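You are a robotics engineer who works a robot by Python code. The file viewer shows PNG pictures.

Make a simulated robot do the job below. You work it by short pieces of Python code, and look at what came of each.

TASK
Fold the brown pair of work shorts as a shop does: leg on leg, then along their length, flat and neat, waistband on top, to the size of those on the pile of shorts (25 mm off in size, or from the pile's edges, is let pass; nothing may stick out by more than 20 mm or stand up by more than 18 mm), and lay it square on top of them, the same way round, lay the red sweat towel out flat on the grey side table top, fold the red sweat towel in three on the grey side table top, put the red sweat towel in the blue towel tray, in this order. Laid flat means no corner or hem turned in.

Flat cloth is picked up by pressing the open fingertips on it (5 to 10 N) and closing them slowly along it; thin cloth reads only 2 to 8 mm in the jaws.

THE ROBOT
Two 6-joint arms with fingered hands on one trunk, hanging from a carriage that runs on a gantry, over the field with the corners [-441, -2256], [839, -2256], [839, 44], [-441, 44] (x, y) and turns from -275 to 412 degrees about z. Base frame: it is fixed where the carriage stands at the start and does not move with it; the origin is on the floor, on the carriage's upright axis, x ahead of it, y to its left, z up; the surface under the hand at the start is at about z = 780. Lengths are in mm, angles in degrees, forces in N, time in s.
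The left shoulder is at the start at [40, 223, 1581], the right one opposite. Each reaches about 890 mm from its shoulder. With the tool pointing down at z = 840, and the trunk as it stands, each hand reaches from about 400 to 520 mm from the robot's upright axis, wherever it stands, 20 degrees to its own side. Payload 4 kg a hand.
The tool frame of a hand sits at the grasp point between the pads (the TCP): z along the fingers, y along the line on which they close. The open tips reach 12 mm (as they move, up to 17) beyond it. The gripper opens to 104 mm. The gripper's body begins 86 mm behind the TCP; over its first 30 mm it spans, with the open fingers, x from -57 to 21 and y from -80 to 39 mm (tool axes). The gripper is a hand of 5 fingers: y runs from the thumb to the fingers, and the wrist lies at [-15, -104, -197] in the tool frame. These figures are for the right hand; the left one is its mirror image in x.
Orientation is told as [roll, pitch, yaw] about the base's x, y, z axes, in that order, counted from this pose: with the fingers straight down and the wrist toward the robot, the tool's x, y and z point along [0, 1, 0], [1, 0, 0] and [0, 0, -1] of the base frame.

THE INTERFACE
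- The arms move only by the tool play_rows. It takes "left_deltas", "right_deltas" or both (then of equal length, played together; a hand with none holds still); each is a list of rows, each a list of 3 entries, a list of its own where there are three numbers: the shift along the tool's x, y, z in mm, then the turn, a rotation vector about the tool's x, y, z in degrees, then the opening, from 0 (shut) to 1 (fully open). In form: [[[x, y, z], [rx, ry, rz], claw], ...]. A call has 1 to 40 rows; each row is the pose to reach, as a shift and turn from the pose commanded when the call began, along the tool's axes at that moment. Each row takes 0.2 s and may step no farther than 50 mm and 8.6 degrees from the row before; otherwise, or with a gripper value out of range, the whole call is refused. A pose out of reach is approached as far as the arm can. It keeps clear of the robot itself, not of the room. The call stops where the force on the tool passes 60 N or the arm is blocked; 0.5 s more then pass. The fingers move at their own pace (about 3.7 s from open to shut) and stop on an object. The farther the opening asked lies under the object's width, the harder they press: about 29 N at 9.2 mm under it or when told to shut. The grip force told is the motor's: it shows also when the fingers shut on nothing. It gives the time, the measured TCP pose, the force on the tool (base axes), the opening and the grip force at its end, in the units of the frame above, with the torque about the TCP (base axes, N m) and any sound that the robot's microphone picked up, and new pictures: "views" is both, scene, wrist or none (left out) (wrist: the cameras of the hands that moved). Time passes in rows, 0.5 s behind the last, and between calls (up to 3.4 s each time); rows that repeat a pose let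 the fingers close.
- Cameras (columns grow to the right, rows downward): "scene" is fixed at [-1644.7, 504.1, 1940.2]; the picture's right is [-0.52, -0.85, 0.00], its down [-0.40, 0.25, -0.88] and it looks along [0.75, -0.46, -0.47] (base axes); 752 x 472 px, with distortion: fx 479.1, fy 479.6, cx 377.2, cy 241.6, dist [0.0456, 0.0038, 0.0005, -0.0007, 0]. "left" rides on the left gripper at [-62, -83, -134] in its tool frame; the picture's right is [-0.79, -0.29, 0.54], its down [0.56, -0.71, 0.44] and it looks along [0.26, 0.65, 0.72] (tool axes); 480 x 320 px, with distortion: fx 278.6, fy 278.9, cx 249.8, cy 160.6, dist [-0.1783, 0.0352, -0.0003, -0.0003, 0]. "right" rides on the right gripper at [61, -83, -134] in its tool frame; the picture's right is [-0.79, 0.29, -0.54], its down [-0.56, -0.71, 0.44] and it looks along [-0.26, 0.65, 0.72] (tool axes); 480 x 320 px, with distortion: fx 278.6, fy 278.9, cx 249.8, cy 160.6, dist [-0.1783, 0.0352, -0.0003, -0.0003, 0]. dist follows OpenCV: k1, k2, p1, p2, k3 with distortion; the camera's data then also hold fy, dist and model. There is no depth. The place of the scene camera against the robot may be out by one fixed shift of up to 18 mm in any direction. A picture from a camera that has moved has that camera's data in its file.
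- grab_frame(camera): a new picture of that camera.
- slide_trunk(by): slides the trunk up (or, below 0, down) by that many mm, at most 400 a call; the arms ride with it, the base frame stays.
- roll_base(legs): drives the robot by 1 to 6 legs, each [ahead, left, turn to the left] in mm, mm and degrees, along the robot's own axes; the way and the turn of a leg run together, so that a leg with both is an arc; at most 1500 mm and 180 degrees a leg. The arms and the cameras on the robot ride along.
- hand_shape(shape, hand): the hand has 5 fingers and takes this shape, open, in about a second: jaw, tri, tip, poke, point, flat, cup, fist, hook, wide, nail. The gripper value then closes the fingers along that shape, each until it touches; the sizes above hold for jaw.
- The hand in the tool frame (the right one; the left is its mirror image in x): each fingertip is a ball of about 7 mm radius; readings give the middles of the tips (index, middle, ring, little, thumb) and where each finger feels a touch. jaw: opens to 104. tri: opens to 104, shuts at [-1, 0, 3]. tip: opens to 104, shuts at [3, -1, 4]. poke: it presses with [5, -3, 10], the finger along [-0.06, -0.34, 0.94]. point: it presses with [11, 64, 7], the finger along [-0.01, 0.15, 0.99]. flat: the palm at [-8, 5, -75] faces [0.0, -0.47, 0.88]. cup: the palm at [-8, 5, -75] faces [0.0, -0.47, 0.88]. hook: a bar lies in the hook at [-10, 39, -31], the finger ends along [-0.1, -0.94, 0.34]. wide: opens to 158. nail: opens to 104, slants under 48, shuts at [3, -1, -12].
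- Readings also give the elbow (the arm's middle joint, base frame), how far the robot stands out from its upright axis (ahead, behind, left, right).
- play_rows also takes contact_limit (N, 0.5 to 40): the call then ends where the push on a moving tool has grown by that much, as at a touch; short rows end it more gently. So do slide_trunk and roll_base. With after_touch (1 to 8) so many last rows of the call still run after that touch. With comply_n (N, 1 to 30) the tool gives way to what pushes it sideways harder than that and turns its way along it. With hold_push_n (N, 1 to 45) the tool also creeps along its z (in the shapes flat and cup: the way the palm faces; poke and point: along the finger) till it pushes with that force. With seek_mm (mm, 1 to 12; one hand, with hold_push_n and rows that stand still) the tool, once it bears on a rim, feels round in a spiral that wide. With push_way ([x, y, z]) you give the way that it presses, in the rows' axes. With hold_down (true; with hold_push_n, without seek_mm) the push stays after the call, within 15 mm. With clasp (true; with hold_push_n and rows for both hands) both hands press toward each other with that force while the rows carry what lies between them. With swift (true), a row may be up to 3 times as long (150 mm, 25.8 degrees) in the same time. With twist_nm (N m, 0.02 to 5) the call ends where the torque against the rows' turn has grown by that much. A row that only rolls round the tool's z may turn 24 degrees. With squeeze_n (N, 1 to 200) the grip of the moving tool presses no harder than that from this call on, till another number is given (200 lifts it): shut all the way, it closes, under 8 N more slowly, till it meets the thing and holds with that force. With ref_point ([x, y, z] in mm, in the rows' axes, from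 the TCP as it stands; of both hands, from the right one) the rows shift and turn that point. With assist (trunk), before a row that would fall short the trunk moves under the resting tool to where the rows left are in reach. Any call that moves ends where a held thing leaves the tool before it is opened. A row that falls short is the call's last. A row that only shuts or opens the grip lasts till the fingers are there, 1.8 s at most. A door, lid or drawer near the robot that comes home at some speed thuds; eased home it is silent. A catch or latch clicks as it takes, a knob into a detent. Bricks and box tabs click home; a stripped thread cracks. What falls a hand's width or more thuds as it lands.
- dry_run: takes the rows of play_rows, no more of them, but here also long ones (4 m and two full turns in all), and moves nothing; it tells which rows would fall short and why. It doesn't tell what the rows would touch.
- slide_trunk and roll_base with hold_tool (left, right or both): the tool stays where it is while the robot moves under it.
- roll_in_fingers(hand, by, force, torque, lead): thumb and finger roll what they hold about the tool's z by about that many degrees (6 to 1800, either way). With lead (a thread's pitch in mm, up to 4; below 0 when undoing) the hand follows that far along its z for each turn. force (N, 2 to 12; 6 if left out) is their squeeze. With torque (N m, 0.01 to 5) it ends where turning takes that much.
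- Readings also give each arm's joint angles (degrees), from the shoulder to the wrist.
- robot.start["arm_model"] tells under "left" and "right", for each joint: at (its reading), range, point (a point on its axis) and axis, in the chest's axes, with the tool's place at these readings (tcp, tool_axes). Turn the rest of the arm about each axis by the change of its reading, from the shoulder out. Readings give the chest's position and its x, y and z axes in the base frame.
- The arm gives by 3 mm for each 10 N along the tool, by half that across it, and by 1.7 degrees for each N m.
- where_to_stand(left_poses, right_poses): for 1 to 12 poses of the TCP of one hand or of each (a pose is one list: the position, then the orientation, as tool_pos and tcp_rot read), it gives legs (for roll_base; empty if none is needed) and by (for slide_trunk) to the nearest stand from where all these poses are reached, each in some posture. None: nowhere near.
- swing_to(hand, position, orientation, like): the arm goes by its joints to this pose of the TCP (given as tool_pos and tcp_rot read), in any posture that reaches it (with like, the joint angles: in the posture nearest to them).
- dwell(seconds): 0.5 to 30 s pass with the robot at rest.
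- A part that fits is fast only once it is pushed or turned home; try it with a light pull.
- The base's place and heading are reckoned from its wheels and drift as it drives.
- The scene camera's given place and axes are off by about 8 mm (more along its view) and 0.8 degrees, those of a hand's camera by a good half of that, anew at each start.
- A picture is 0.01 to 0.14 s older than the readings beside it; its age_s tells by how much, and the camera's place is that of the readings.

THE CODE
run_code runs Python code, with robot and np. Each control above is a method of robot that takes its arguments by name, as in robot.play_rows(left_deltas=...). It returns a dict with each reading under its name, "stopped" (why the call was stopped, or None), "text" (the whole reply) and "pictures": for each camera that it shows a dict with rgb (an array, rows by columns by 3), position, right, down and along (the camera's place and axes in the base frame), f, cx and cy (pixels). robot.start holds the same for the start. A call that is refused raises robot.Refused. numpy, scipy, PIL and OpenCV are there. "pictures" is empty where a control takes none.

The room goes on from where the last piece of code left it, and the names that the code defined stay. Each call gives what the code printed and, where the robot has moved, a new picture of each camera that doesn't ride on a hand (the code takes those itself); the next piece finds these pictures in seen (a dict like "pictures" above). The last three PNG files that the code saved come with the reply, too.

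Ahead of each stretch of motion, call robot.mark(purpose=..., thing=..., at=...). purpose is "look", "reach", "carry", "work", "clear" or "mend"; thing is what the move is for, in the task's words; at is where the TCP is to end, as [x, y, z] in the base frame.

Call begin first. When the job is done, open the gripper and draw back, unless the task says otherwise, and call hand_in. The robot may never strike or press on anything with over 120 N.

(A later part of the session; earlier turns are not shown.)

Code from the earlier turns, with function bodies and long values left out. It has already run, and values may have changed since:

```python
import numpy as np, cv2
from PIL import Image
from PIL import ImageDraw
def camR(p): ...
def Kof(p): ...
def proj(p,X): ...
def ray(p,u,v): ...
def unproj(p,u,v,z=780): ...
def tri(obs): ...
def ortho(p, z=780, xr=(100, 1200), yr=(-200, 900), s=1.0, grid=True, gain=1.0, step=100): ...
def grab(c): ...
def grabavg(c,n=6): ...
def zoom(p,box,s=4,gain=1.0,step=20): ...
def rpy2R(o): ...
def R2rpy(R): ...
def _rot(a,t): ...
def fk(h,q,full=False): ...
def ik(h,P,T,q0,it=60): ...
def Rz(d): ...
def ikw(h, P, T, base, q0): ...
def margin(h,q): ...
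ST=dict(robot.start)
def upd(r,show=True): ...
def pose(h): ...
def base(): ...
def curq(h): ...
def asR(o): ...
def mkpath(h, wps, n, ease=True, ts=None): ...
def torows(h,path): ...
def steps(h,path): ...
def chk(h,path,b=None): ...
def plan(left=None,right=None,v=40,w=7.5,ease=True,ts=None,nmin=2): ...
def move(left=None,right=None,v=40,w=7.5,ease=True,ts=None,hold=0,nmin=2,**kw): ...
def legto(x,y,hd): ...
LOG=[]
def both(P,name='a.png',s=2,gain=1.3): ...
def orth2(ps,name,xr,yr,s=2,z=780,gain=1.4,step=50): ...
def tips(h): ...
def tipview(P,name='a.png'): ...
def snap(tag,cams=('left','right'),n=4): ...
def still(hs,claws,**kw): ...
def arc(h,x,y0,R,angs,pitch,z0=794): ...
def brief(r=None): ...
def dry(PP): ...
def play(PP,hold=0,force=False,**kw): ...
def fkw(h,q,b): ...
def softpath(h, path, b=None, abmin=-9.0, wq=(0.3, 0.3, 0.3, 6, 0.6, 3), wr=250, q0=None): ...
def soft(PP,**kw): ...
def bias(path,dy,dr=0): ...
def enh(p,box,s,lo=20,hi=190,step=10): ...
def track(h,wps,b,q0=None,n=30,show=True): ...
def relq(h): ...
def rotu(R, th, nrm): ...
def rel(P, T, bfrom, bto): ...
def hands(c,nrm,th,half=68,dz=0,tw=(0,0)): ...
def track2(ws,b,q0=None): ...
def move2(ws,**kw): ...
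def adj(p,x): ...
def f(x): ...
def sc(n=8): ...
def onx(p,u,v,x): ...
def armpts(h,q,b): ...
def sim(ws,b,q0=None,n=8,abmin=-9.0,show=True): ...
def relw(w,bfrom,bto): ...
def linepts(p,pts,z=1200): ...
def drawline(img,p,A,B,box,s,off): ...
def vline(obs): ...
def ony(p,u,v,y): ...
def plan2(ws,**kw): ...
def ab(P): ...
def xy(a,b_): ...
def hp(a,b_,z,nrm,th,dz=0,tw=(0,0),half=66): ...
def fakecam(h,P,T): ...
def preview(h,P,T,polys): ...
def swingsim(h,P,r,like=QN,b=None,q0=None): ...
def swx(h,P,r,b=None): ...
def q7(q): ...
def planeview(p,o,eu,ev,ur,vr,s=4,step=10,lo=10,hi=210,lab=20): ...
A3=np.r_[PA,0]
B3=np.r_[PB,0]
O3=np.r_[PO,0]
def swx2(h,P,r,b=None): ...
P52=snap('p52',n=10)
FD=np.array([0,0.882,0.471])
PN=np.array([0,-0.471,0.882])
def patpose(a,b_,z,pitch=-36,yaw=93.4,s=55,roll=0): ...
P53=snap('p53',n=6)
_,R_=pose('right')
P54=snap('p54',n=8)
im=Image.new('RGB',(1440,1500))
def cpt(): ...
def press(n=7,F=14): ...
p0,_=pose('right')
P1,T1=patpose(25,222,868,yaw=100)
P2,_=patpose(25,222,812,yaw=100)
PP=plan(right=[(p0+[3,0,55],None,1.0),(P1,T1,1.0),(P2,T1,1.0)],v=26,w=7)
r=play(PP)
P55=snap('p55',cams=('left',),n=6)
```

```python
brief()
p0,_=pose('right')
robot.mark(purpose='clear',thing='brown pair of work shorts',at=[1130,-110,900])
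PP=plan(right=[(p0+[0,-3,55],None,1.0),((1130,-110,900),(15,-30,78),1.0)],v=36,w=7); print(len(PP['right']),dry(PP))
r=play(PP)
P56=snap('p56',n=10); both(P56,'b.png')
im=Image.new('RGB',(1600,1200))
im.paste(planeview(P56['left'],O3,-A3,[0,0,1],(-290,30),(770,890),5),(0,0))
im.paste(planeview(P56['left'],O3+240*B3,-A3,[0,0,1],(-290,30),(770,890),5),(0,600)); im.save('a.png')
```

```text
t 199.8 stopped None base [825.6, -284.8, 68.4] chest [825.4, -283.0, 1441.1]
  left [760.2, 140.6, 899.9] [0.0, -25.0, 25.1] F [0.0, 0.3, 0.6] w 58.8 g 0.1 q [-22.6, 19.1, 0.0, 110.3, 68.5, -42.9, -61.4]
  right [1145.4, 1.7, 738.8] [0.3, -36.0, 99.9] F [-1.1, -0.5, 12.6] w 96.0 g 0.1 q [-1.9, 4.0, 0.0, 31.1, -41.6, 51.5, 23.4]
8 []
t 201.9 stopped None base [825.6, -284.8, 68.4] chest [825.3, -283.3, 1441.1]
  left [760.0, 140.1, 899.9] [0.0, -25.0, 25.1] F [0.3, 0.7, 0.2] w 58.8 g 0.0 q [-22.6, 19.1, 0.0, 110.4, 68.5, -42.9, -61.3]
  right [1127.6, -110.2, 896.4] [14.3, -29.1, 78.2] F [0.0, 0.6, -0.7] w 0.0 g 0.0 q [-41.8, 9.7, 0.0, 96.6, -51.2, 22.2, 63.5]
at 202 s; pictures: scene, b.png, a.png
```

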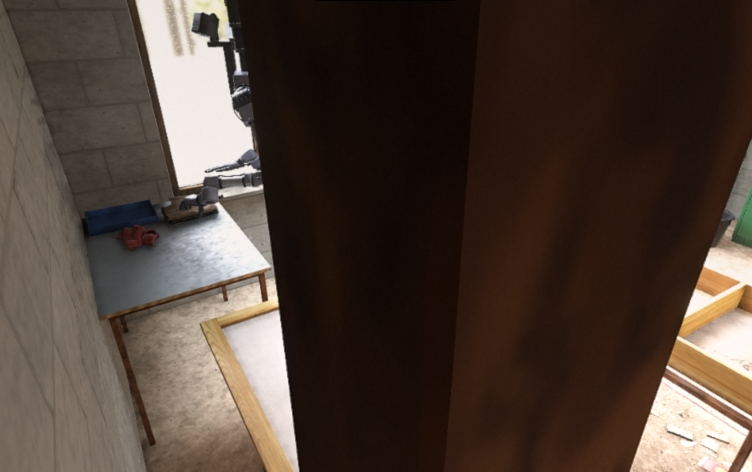

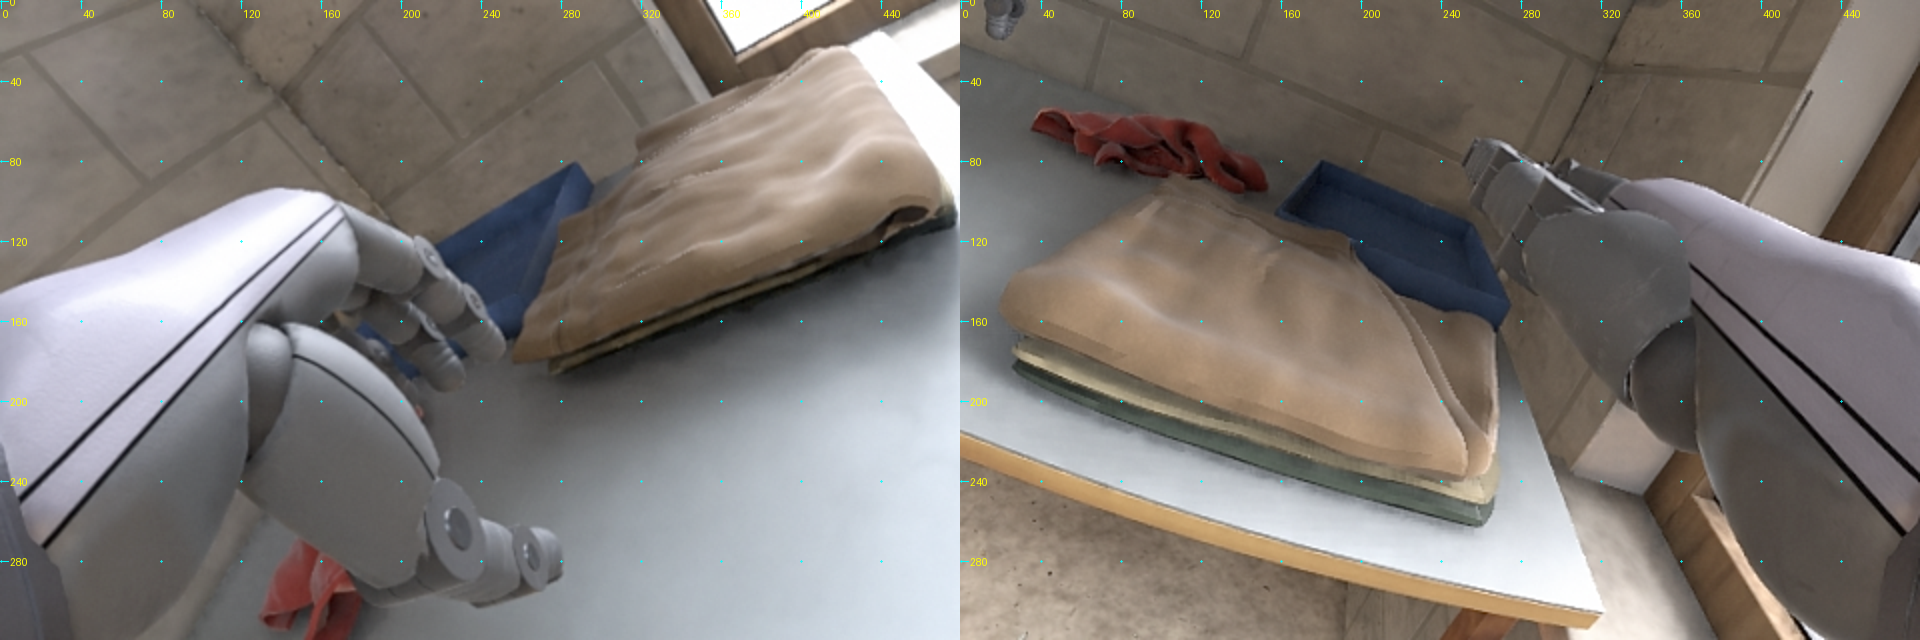

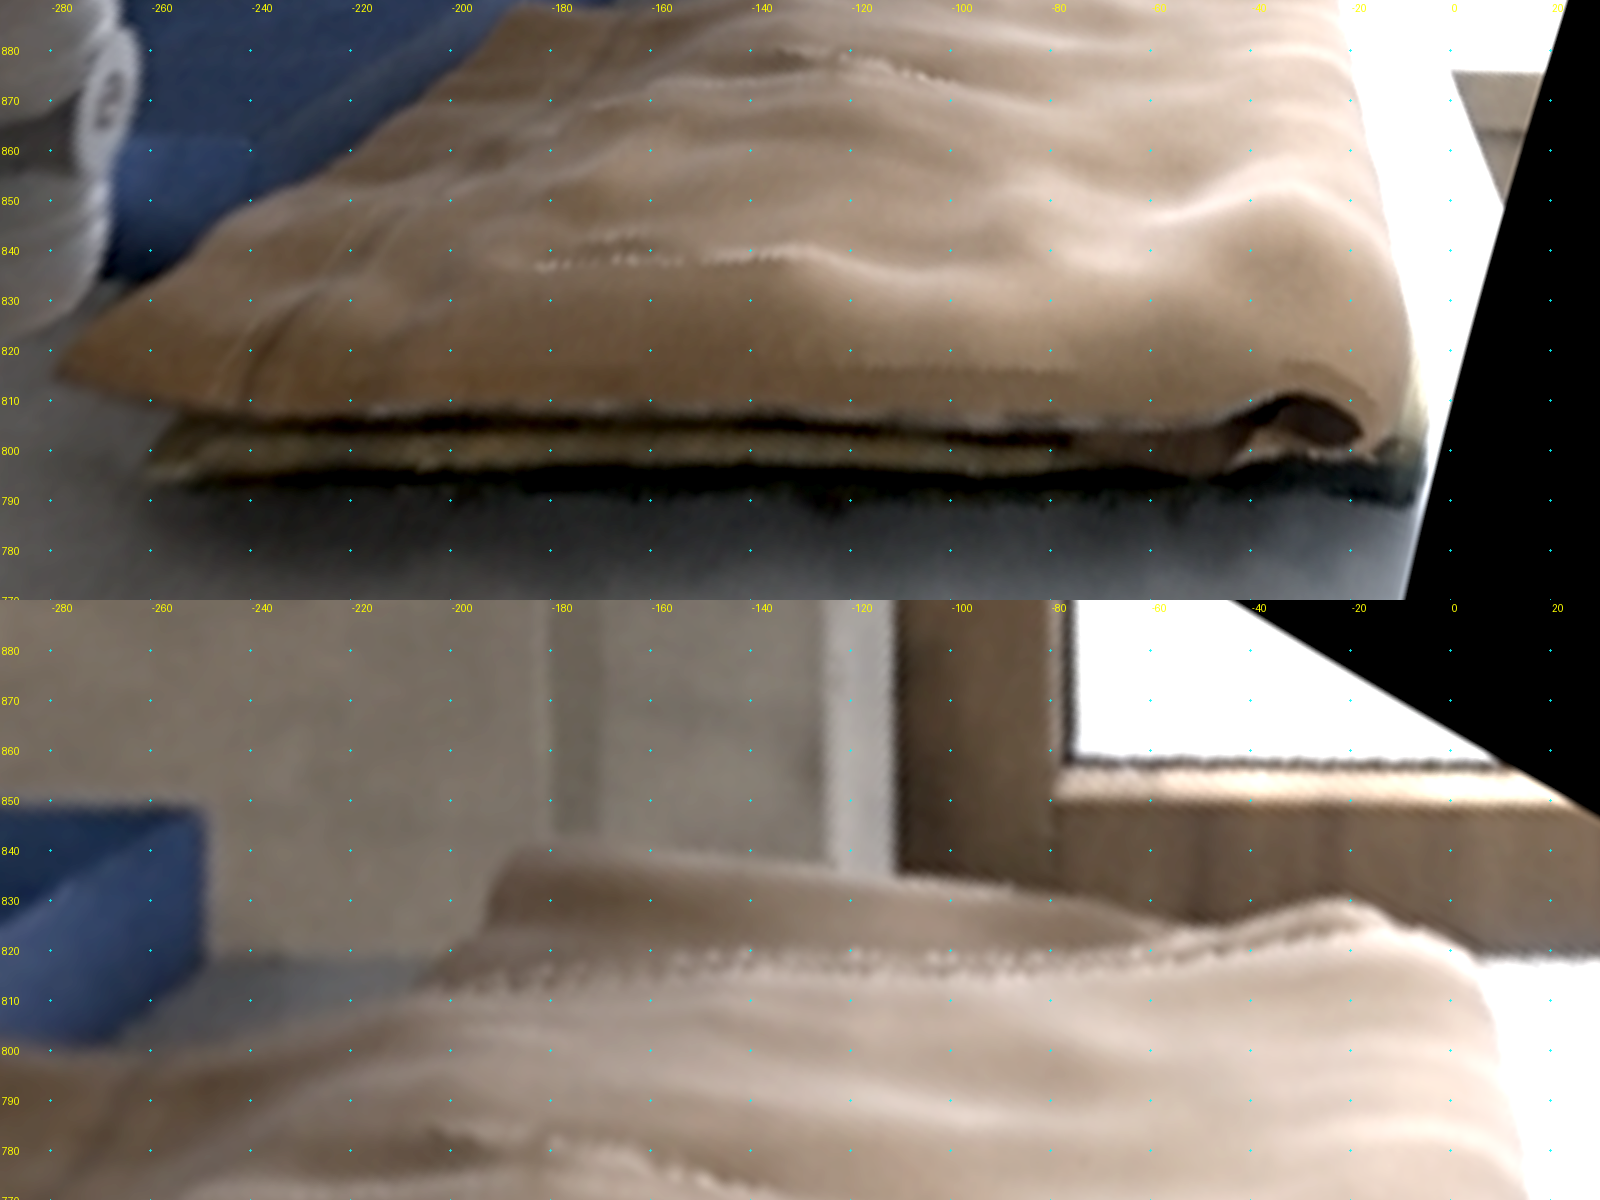

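```python
pl,pr=P56['left'],P56['right']
enh(pr,(10,70,280,270),6.5,10,220,20).save('a.png'); enh(pl,(240,10,480,200),7,10,220,20).save('b.png')
```

```text
at 202 s; pictures: a.png, b.png
```

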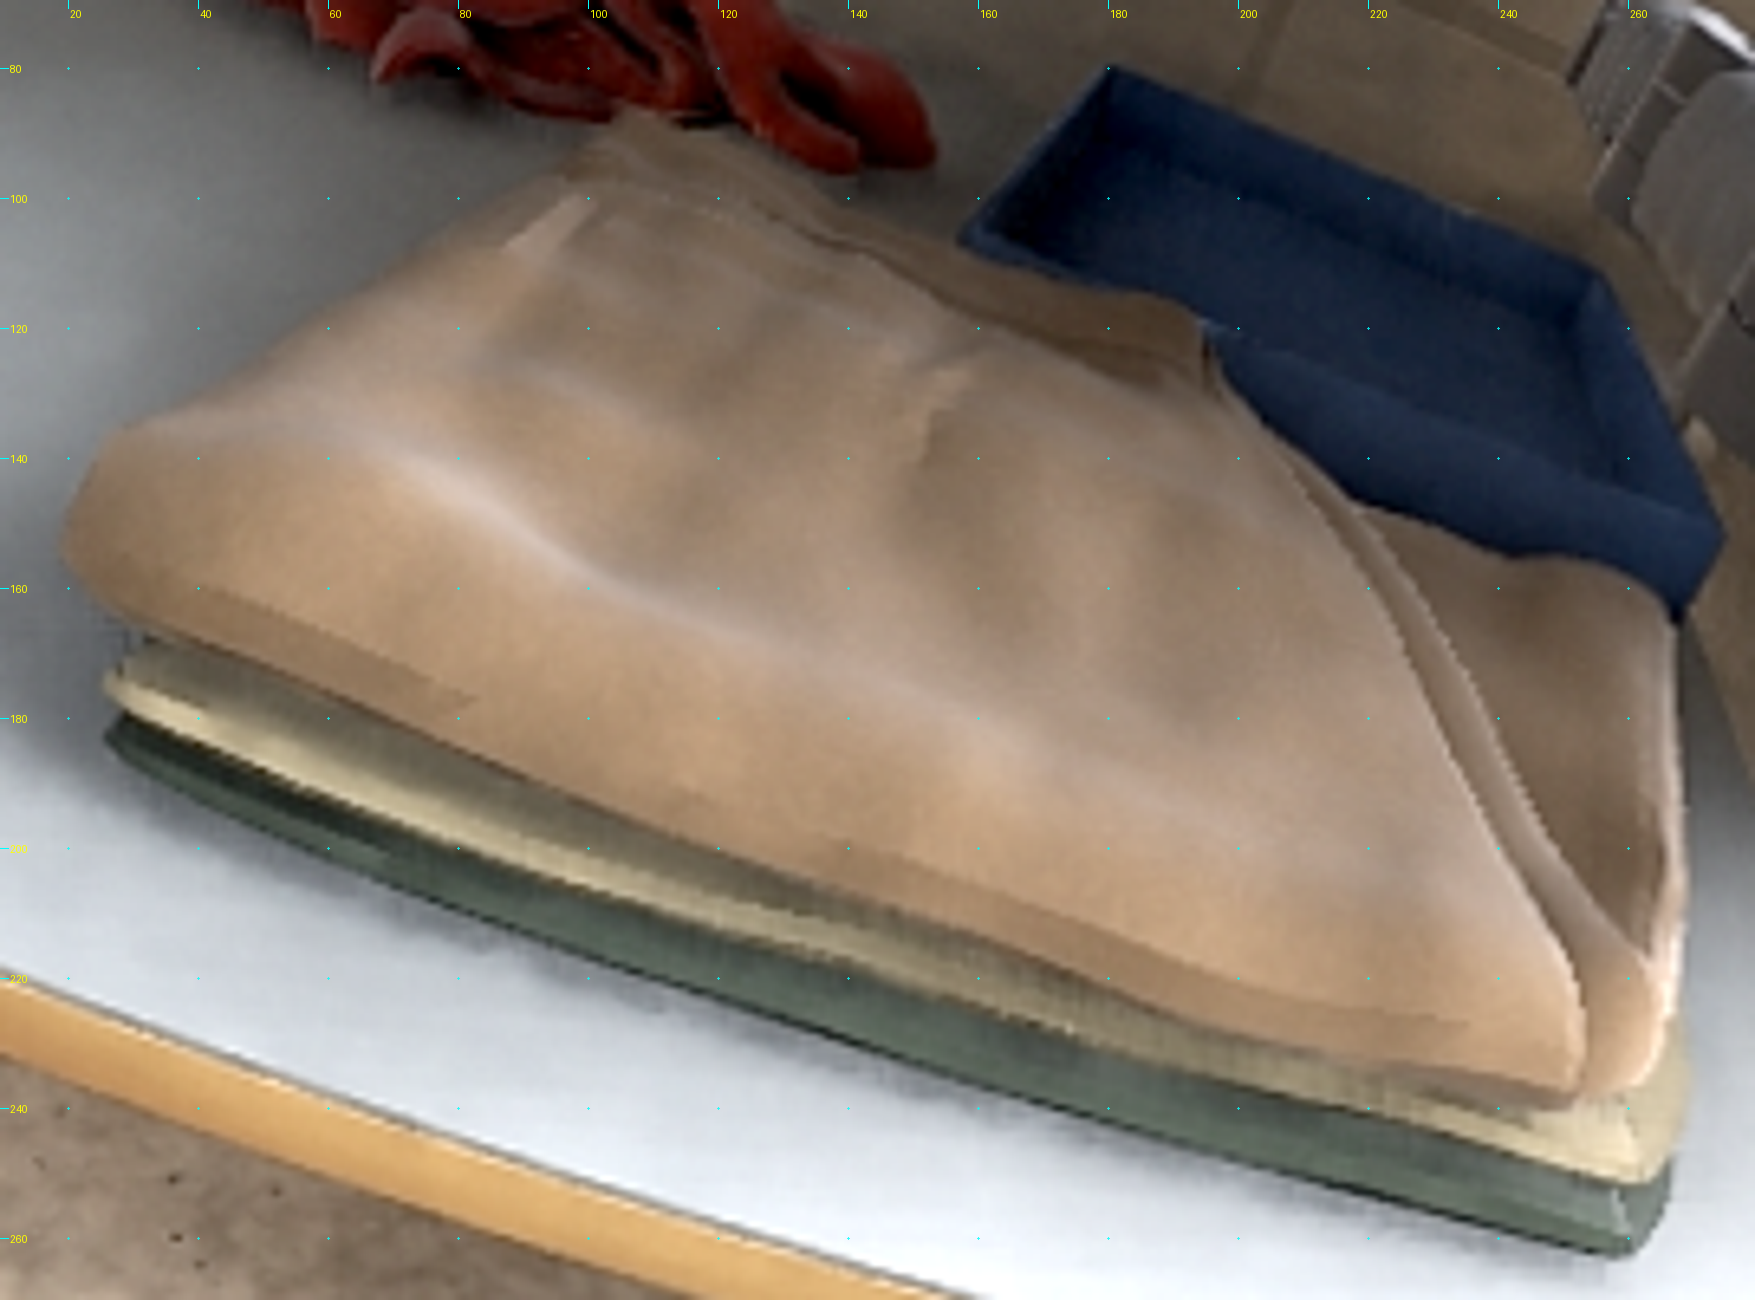

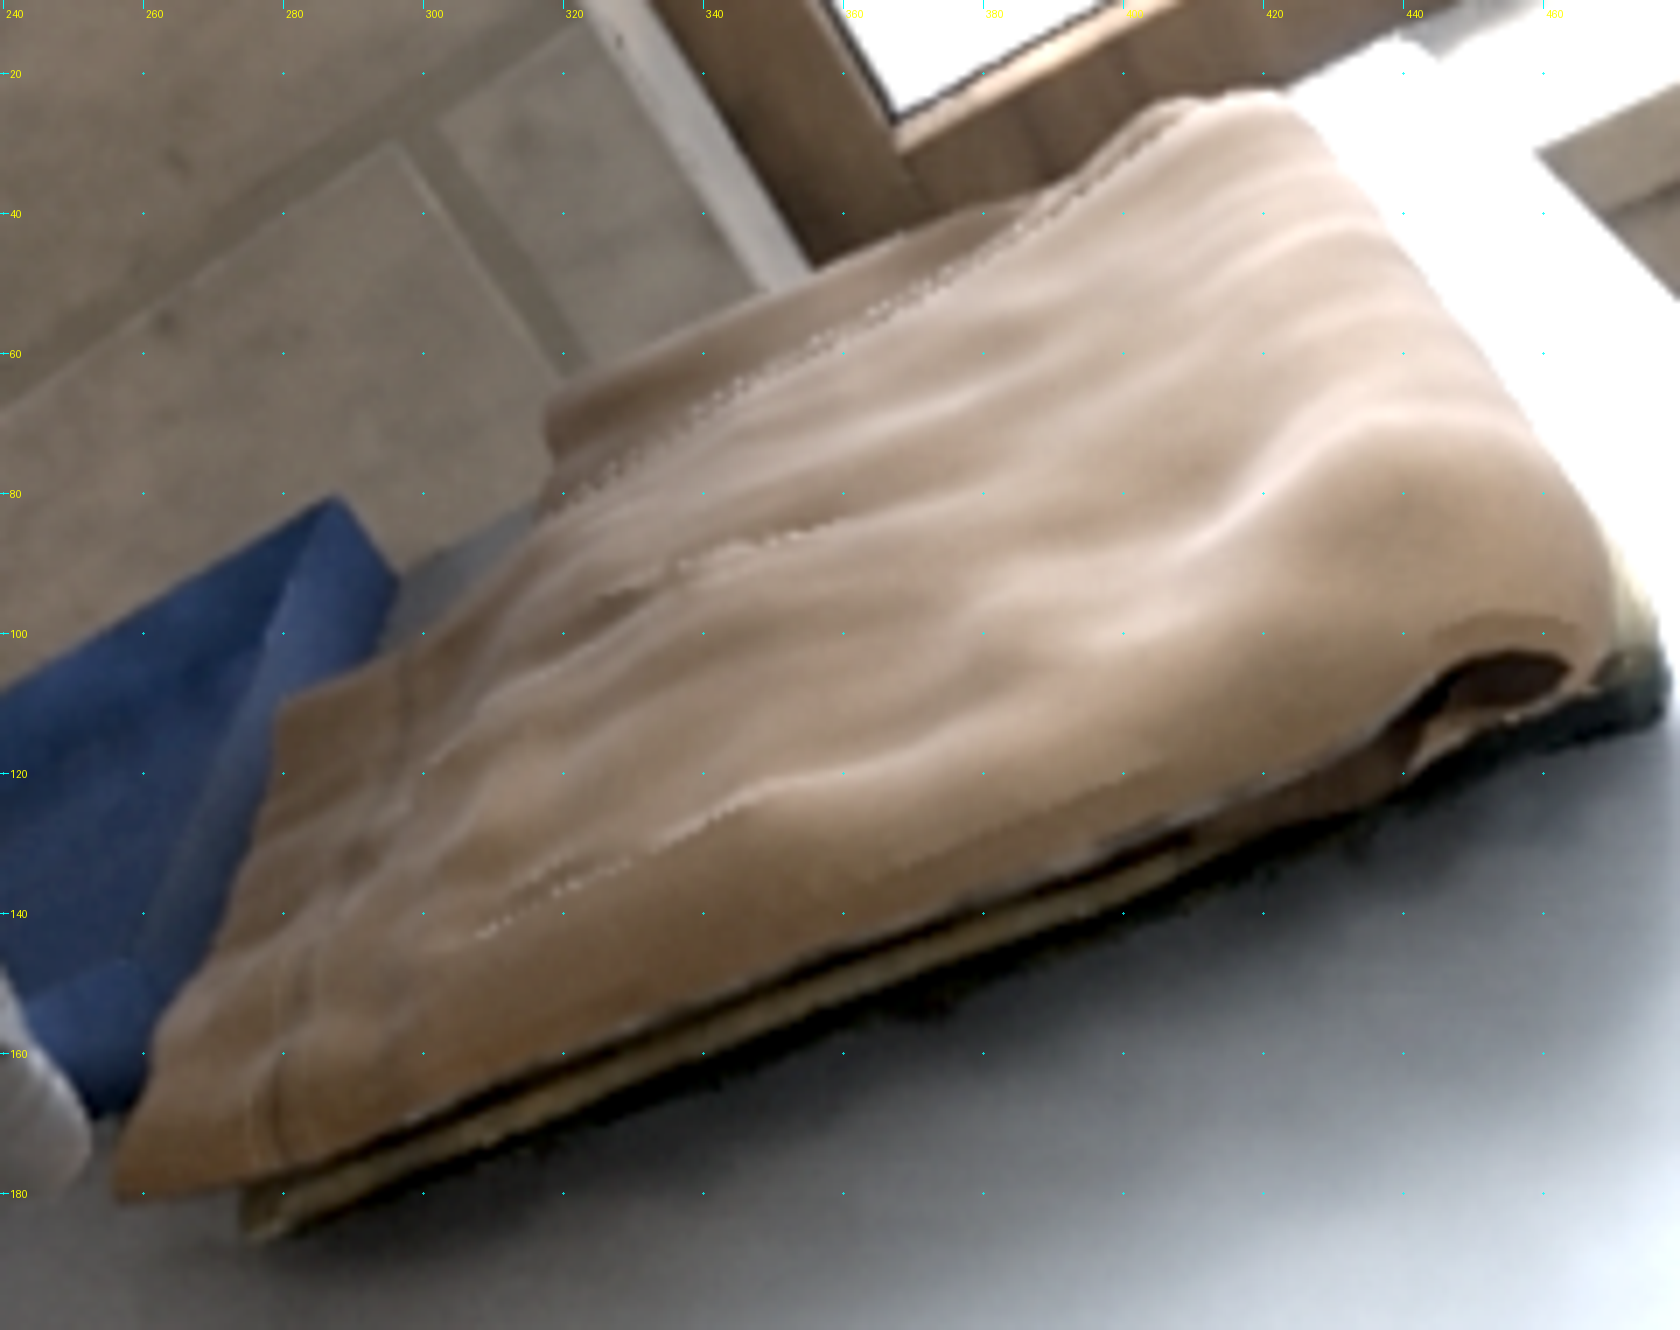

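```python
for nm,l,r_ in [('wb near',(256,180.5),(105,86.5)),('wb far',(279,110),(194,118)),('hem roll top',(318,67),(258,157.5)),('hem roll top2',(318,67),(252,155)),('bump',(438,68),(62,133)),('bump2',(438,68),(75,140)),('far fold',(407,24),(250,212)),
   ('tray near-left rim',(240,152),(157,106)),('tray near-right rim',(287.5,80.5),(274,152)),('pile near fold corner',(477,107),(26,183)),('pile loop',(465,108),(30,167)),('ridge',(328,95),(152,133))]:
    X,e=tri([(pl,*l),(pr,*r_)]); print(nm,X.round(),ab(X),e)
im=Image.new('RGB',(1800,1000))
def topv(p,z): return planeview(p,O3+[0,0,z],B3,A3,(-30,320),(-40,310),2.5,step=20)
im.paste(topv(pl,808),(0,0)); im.paste(topv(pr,808),(900,0)); im.save('a.png')
```

```text
wb near [917. 255. 819.] [275.  -4.] [array([0.1, 0.1]), array([ 0. , -0.1])]
wb far [1087.  257.  828.] [267. 165.] [array([0.8, 0.8]), array([ 0.6, -0.9])]
hem roll top [1213.  195.  825.] [197. 287.] [array([0.6, 0.6]), array([ 0.5, -0.8])]
hem roll top2 [1200.  191.  827.] [194. 274.] [array([1., 1.]), array([ 0.9, -1.3])]
bump [964.   8. 839.] [25. 28.] [array([-0.5, -0.3]), array([-0.4,  0.4])]
bump2 [977.   8. 834.] [25. 41.] [array([-2.2, -1.3]), array([-2. ,  1.9])]
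far fold [1177.   13.  827.] [ 17. 240.] [array([0.9, 0.7]), array([ 1. , -1.4])]
tray near-left rim [1011.  324.  811.] [338.  94.] [array([5.2, 4.5]), array([ 3., -5.])]
tray near-right rim [1269.  292.  815.] [291. 349.] [array([0.7, 0.8]), array([ 0.6, -1. ])]
pile near fold corner [947. -15. 786.] [ 3. 10.] [array([1.6, 0.7]), array([ 1.5, -1.1])]
pile loop [942.  -2. 795.] [16.  5.] [array([0.5, 0.3]), array([ 0.5, -0.4])]
ridge [1038.  147.  825.] [160. 109.] [array([5.1, 4.2]), array([ 3.7, -5.4])]
at 202 s; pictures: a.png
```

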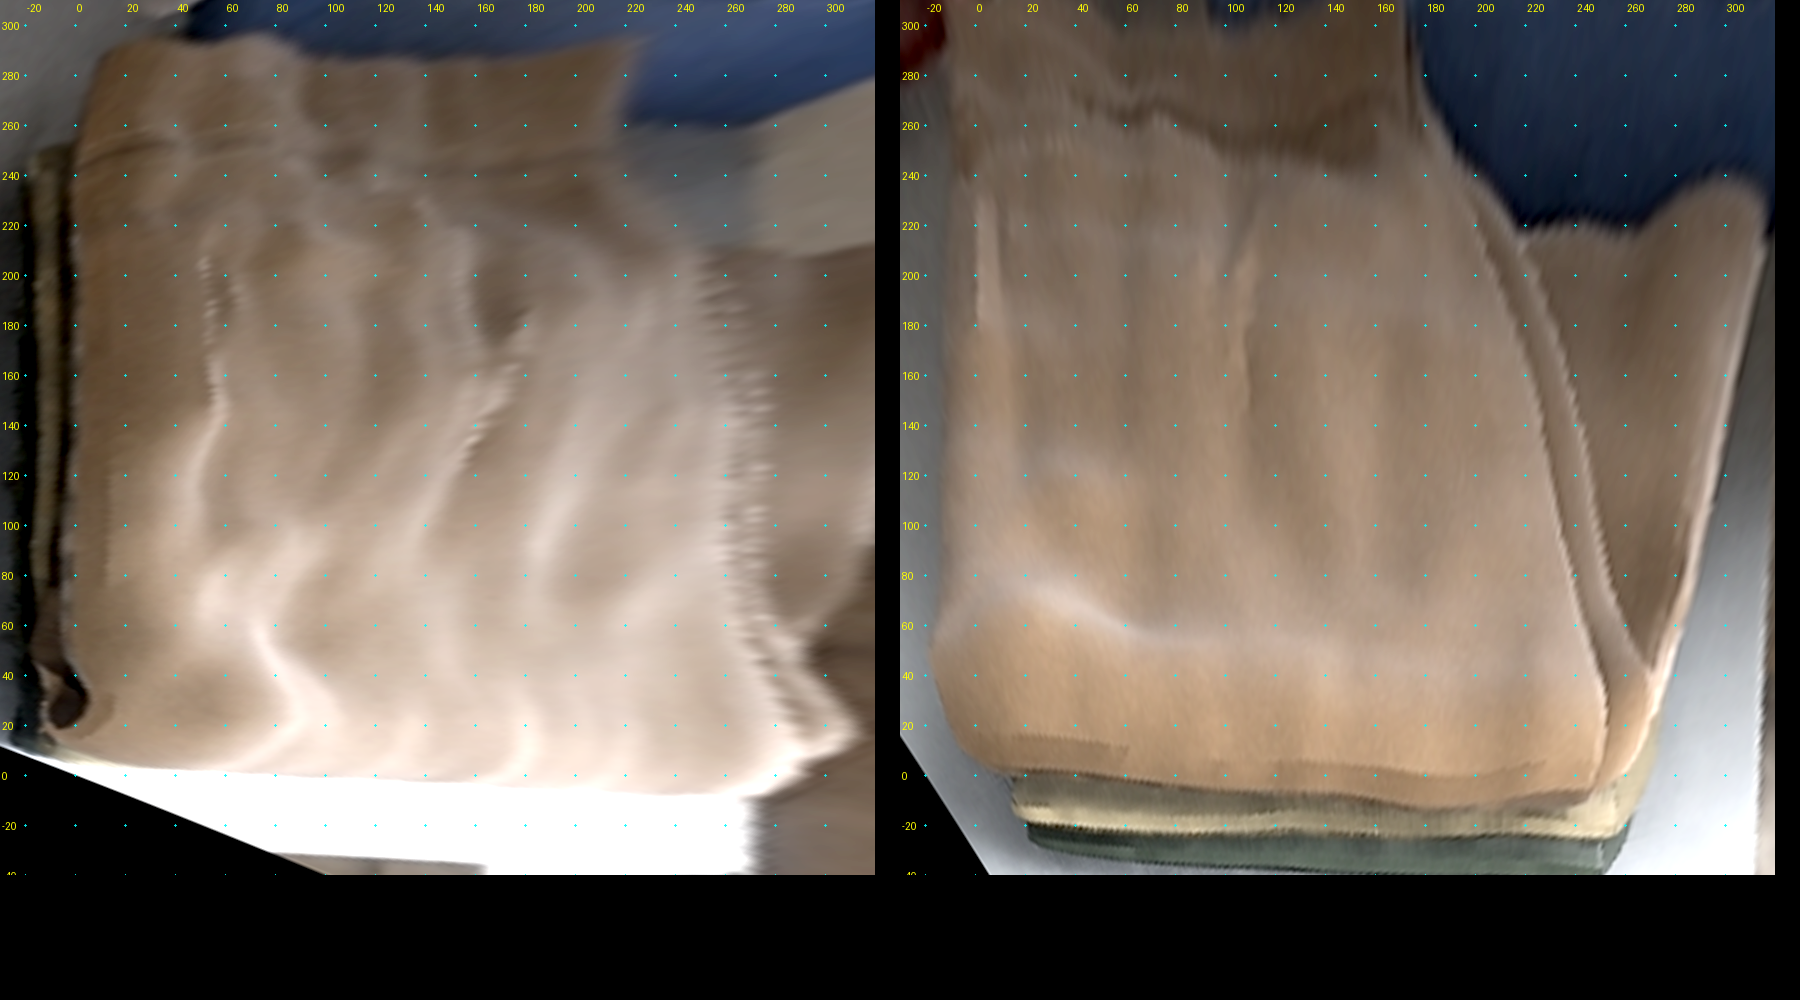

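```python
PF=np.array([(922,242,797),(939,-18,803),(1187,-4,803),(1200,186,797),(1107,251,797)],float)
c=[]
for i,p in enumerate(LOG[:87]):
    if p['cam']=='scene': continue
    uv=proj(p,PF[2:4]); 
    if (uv>0).all() and (uv[:,0]<480).all() and (uv[:,1]<320).all():
        px=[p['rgb'][int(v),int(u)].astype(int) for u,v in proj(p,[(1170,160,798),(1160,40,802)])]
        c.append(i); print(i,p['tag'],p['cam'],np.array(p['position']).round(),uv.round().ravel(),px)
```

```text
41 p17 left [ 142.  205. 1048.] [174.  16. 139.  57.] [array([150, 144, 128]), array([218, 210, 192])]
42 p17 right [ 174.  -26. 1049.] [445. 183. 418. 135.] [array([62, 56, 57]), array([71, 64, 67])]
43 p18 left [139. 266. 983.] [117.  27.  85.  72.] [array([140, 135, 123]), array([206, 200, 184])]
45 p19 left [163. 252. 929.] [107.  17.  73.  64.] [array([142, 136, 124]), array([206, 198, 183])]
48 p20 left [129. 254. 930.] [101.  18.  68.  64.] [array([142, 136, 126]), array([202, 193, 179])]
50 p21 left [ -9. 307. 752.] [283. 247. 244. 269.] [array([11,  4,  0]), array([54, 42, 29])]
51 p21 right [ 24.  -6. 750.] [363. 318. 316. 300.] [array([57, 33, 23]), array([63, 38, 27])]
53 p22 left [ 51. 273. 738.] [278. 247. 237. 270.] [array([115, 119, 124]), array([47, 34, 22])]
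55 p23 left [ 41. 279. 754.] [282. 250. 241. 273.] [array([32, 15,  5]), array([29, 12,  0])]
57 p24 left [ 126.  284. 1316.] [275. 223. 233. 239.] [array([56, 56, 54]), array([48, 34, 24])]
58 p24 right [ 164.   47. 1310.] [395. 296. 347. 274.] [array([160, 148, 122]), array([246, 234, 201])]
61 p25 left [ 126.  284. 1316.] [275. 223. 233. 240.] [array([60, 58, 57]), array([50, 38, 26])]
62 p25 right [ 164.   47. 1310.] [395. 296. 347. 275.] [array([160, 148, 124]), array([246, 232, 198])]
71 p32 left [ 902. -142. 1248.] [387. 297. 315. 243.] [array([72, 56, 39]), array([105,  98,  81])]
73 p34 left [ 893.  -31. 1153.] [468. 297. 362. 233.] [array([96, 75, 60]), array([144, 118,  97])]
77 p36 left [ 856.  -43. 1151.] [355. 251. 267. 199.] [array([71, 54, 41]), array([111,  94,  81])]
79 p36 left [ 856.  -43. 1151.] [355. 251. 267. 199.] [array([70, 56, 41]), array([112,  96,  82])]
81 p37 left [ 857. -106. 1159.] [320. 236. 241. 188.] [array([42, 27, 18]), array([106,  93,  83])]
83 p38 left [ 890.  -13. 1067.] [479. 270. 364. 190.] [array([81, 61, 44]), array([138, 116,  97])]
at 202 s; pictures: none, as the robot has not moved
```

```python
def topv(p,z,s=1.6): return planeview(p,O3+[0,0,z],B3,A3,(-40,330),(-40,310),s,step=20,lab=40,hi=240)
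idx=[41,45,58,69,70,71,72,73,74]
im=Image.new('RGB',(600*3,570*3))
for k,i in enumerate(idx):
    t=topv(LOG[i],797); ImageDraw.Draw(t).text((200,20),'%d %s %s %s'%(i,LOG[i]['tag'],LOG[i]['cam'],np.array(LOG[i]['position']).round()),fill=(255,0,255)); im.paste(t,((k%3)*600,(k//3)*570))
im.save('a.png')
```

```text
at 202 s; pictures: a.png
```

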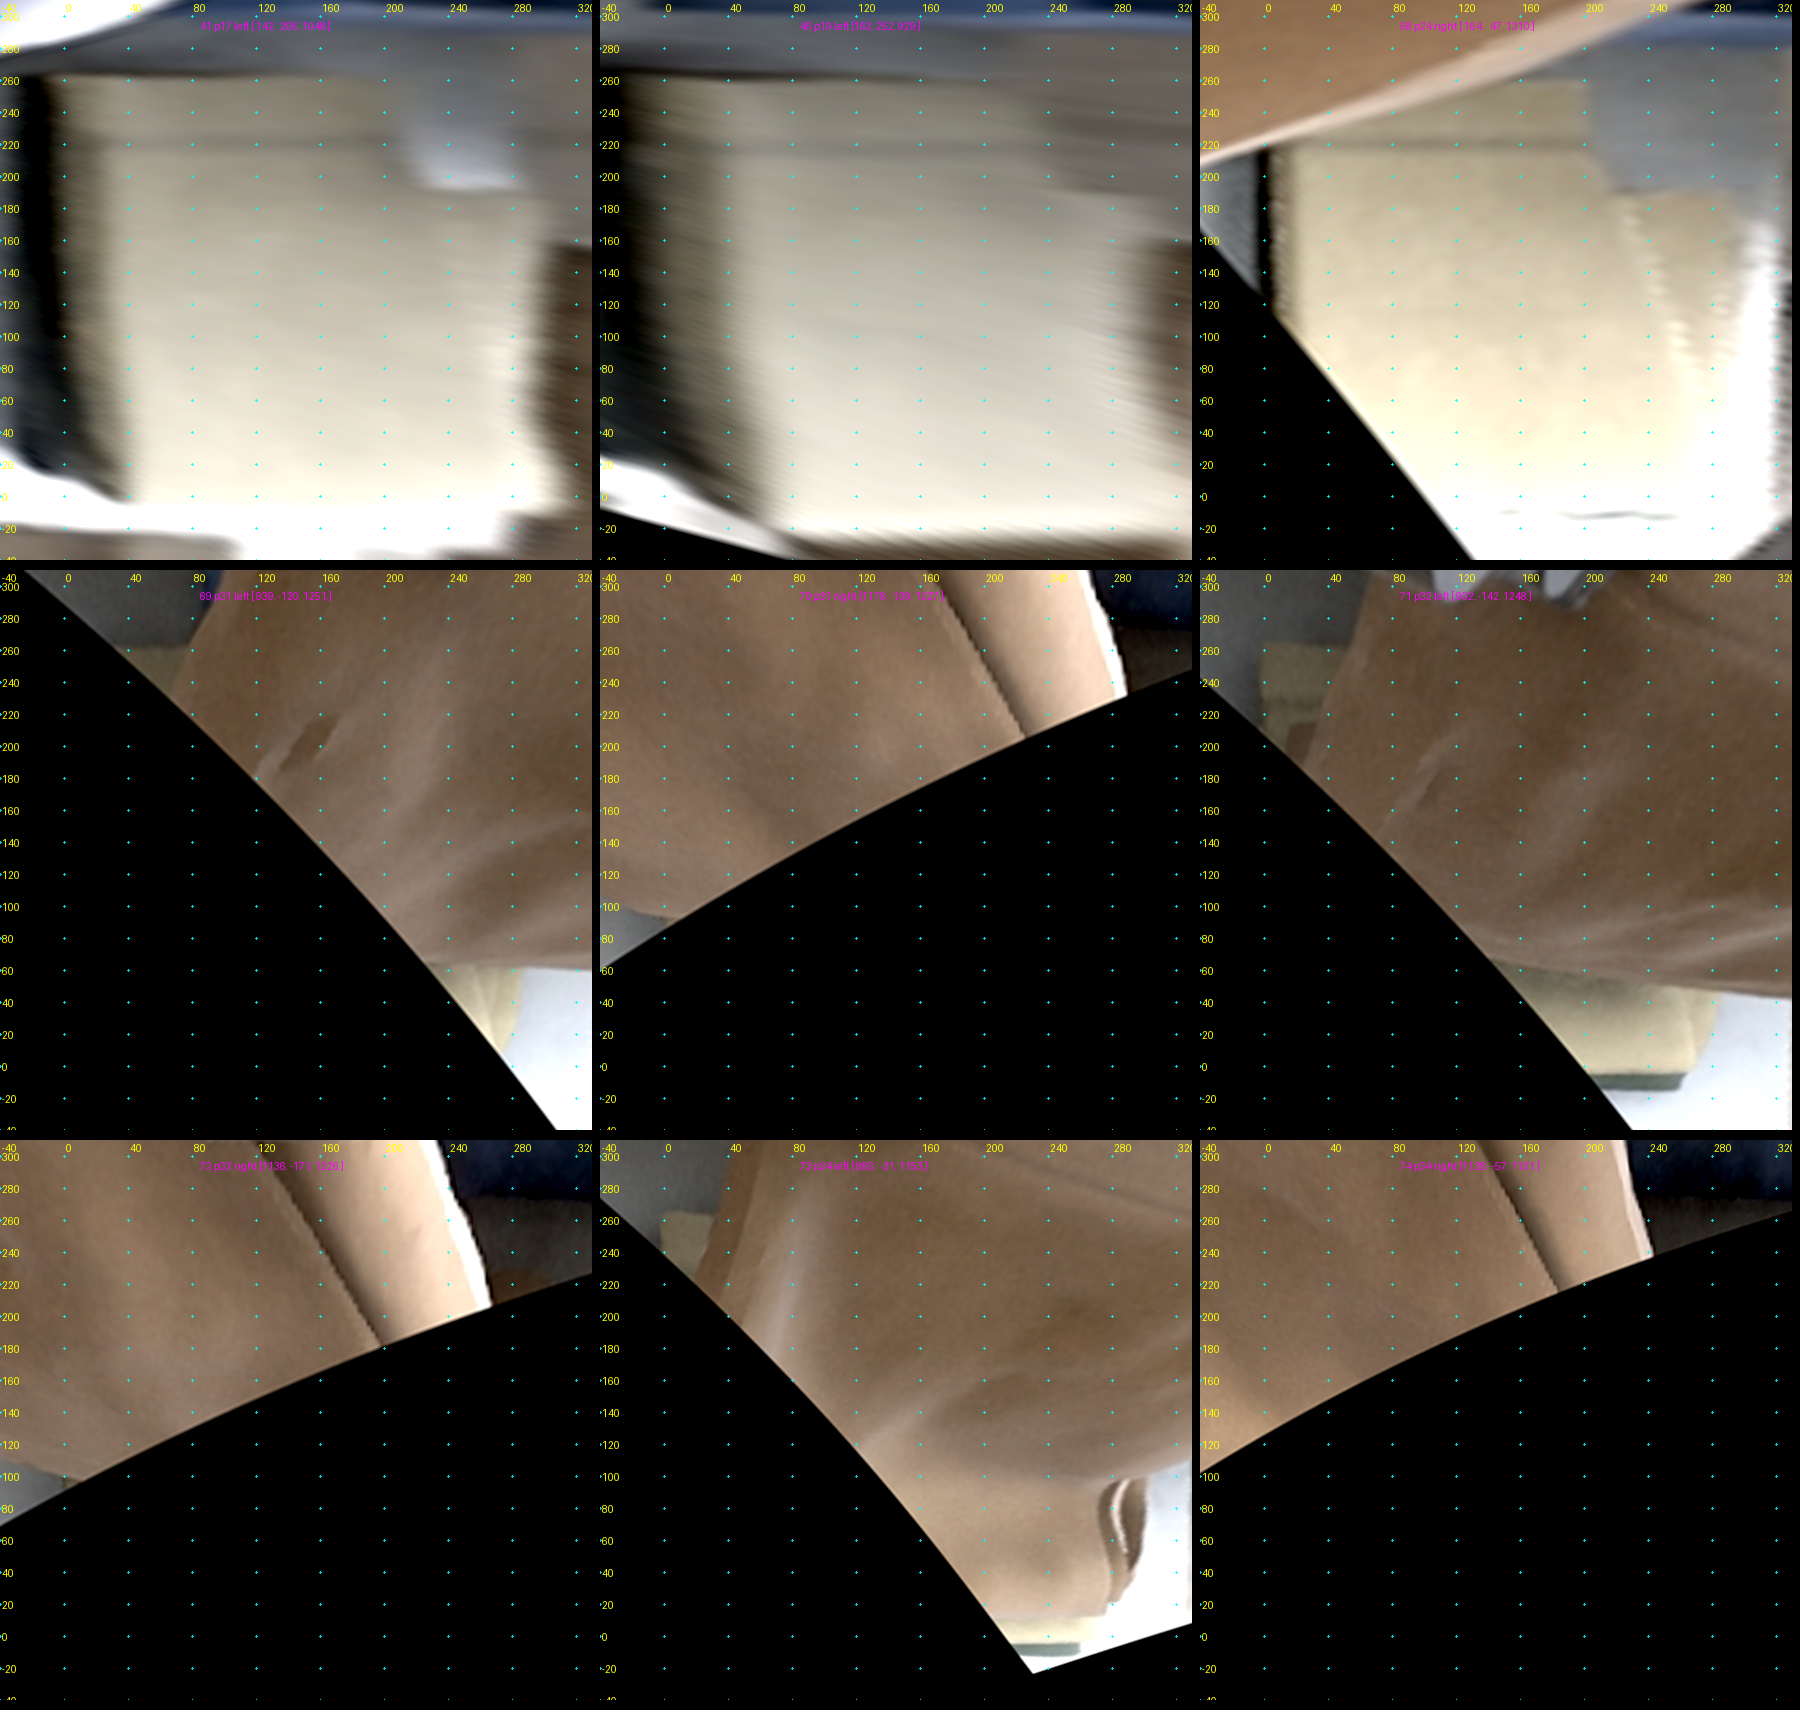

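```python
def tippose(a,b_,z,pitch,yaw):
    T=rpy2R((0,pitch,yaw)); return np.r_[xy(a,b_),z+7]-T@np.array([-10.3,97,-16.]),T
for B in [(825.4,-283,68.4,1441),(800,-190,72,1441),(790,-150,75,1441),(800,-190,60,1441)]:
    print(B); q=curq('right')
    for nm,(P,T) in [('bump',patpose(28,32,805,yaw=122)),('hem up',patpose(130,272,865,pitch=-32,yaw=103)),('hem',patpose(130,272,802,pitch=-32,yaw=103)),('wb up',tippose(255,135,870,-16,105)),('wb',tippose(255,135,800,-16,105))]:
        q,e=ikw('right',P,T,B,q); cam=P+T@[61,-83,-134]; print('  ',nm,P.round(),q.round(),round(e,1),'cam',ab(cam),round(cam[2]),'arm xmax',armpts('right',q,B)[:,0].max().round())
```

```text
(825.4, -283, 68.4, 1441)
   bump [963. -10. 739.] [ -7.  -5.  36. -67.  55.  25.] 0.1 cam [-150.   41.] 798 arm xmax 1082.0
   hem up [1191.  104.  800.] [  6.   7.  40. -61.  41.  47.] 0.0 cam [-42. 223.] 870 arm xmax 1249.0
   hem [1191.  104.  737.] [ 15.   4.  17. -49.  45.  28.] 14.9 cam [-42. 223.] 807 arm xmax 1238.0
   wb up [1071.  155.  835.] [   4.   -2.   63. -124.   33.  103.] 0.0 cam [ 39. 106.] 941 arm xmax 1125.0
   wb [1071.  155.  765.] [ 11.  -5.  37. -94.  25.  68.] 0.0 cam [ 39. 106.] 871 arm xmax 1125.0
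(800, -190, 72, 1441)
   bump [963. -10. 739.] [-20.   1.  45. -59.  59.  23.] 0.0 cam [-150.   41.] 798 arm xmax 1082.0
   hem up [1191.  104.  800.] [-10.  15.  53. -50.  43.  46.] 0.0 cam [-42. 223.] 870 arm xmax 1249.0
   hem [1191.  104.  737.] [  5.  11.  20. -43.  55.  28.] 0.0 cam [-42. 223.] 807 arm xmax 1249.0
   wb up [1071.  155.  835.] [ -12.    7.   78. -114.   32.  103.] 0.2 cam [ 39. 106.] 941 arm xmax 1125.0
   wb [1071.  155.  765.] [ -7.   3.  57. -92.  28.  74.] 0.0 cam [ 39. 106.] 871 arm xmax 1125.0
(790, -150, 75, 1441)
   bump [963. -10. 739.] [-25.   3.  46. -53.  61.  19.] 0.0 cam [-150.   41.] 798 arm xmax 1082.0
   hem up [1191.  104.  800.] [-17.  18.  57. -41.  43.  42.] 0.0 cam [-42. 223.] 870 arm xmax 1249.0
   hem [1191.  104.  737.] [ -3.  15.  27. -37.  56.  28.] 0.0 cam [-42. 223.] 807 arm xmax 1249.0
   wb up [1071.  155.  835.] [ -20.   12.   82. -105.   28.  101.] 0.1 cam [ 39. 106.] 941 arm xmax 1125.0
   wb [1071.  155.  765.] [-14.   7.  63. -85.  27.  72.] 0.0 cam [ 39. 106.] 871 arm xmax 1125.0
(800, -190, 60, 1441)
   bump [963. -10. 739.] [-13.  -1.  40. -73.  62.  27.] 0.1 cam [-150.   41.] 798 arm xmax 1082.0
   hem up [1191.  104.  800.] [  2.   9.  44. -67.  49.  50.] 0.0 cam [-42. 223.] 870 arm xmax 1249.0
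   hem [1191.  104.  737.] [ 24.   6.   2. -52.  61.  18.] 77.1 cam [-42. 223.] 807 arm xmax 1266.0
   wb up [1071.  155.  835.] [  -5.   -1.   71. -122.   41.   97.] 0.0 cam [ 39. 106.] 941 arm xmax 1125.0
   wb [1071.  155.  765.] [   1.   -3.   49. -103.   33.   72.] 0.0 cam [ 39. 106.] 871 arm xmax 1125.0
at 202 s; pictures: none, as the robot has not moved
```

```python
P2,T1=patpose(26,34,808,yaw=120)
robot.mark(purpose='work',thing='brown pair of work shorts',at=[float(x) for x in P2])
r=upd(robot.roll_base(legs=[legto(800,-190,72)]))
P1,_=patpose(26,34,872,yaw=120)
PP=plan(right=[(P1,T1,1.0),(P2,T1,1.0)],v=30,w=7); print(len(PP['right']),dry(PP))
r=play(PP); press(8,22)
p0,_=pose('right')
P1,T1=patpose(130,272,868,pitch=-32,yaw=103); P2,_=patpose(130,272,808,pitch=-32,yaw=103)
robot.mark(purpose='work',thing='brown pair of work shorts',at=[float(x) for x in P2])
PP=plan(right=[(p0+[4,0,70],None,1.0),(P1+[-15,-8,0],T1,1.0),(P2,T1,1.0)],v=38,w=7); print(len(PP['right']),dry(PP))
r=play(PP)
P57=snap('p57',n=6); both(P57,'b.png')
```

```text
t 203.5 stopped None base [802.8, -189.4, 72.2] chest [800.4, -190.5, 1441.2]
  left [708.9, 227.9, 899.8] [0.0, -25.0, 28.7] F [0.2, 0.5, 0.4] w 58.8 g 0.0 q [-22.6, 19.1, 0.0, 110.4, 68.5, -42.9, -61.3]
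  right [1092.0, 1.9, 896.4] [14.2, -29.1, 81.9] F [0.1, 0.2, -0.7] w 0.0 g 0.1 q [-41.7, 9.8, 0.0, 96.5, -51.3, 22.1, 63.6]
11 []
t 206.2 stopped None base [802.8, -189.1, 72.2] chest [800.3, -190.0, 1441.3]
  left [708.7, 228.4, 899.8] [0.0, -24.9, 28.7] F [0.0, 0.1, 0.5] w 58.8 g 0.0 q [-22.6, 19.1, 0.0, 110.4, 68.5, -42.9, -61.4]
  right [964.3, -11.0, 743.1] [-0.2, -36.4, 120.2] F [0.2, 0.6, 2.9] w 0.0 g 0.1 q [-21.1, 0.3, 0.0, 46.4, -57.1, 58.0, 22.1]
t 208.3 stopped None base [802.8, -189.0, 72.2] chest [800.6, -189.6, 1441.2]
  left [709.1, 229.1, 899.8] [0.0, -25.0, 28.7] F [0.1, 0.4, 0.9] w 58.8 g 0.0 q [-22.6, 19.1, 0.0, 110.3, 68.6, -42.9, -61.4]
  right [965.5, -8.6, 730.8] [-2.1, -37.4, 121.4] F [-0.5, 0.4, 19.7] w 96.0 g 0.0 q [-17.7, 0.1, 0.0, 39.2, -54.5, 60.8, 16.4]
contact [971.  10. 798.] [27. 35.]
19 []
t 212.6 stopped None base [802.7, -189.1, 72.2] chest [800.7, -189.8, 1441.7]
  left [709.4, 228.8, 899.3] [0.0, -25.0, 28.7] F [0.3, 0.2, 0.7] w 58.8 g 0.0 q [-22.5, 19.1, 0.0, 110.1, 68.7, -42.9, -61.6]
  right [1191.2, 104.8, 738.7] [1.9, -30.7, 102.2] F [-7.0, -5.5, 40.3] w 0.0 g 0.0 q [4.3, 11.9, 0.0, 22.6, -44.8, 53.6, 31.5]
at 213 s; pictures: scene, b.png
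```

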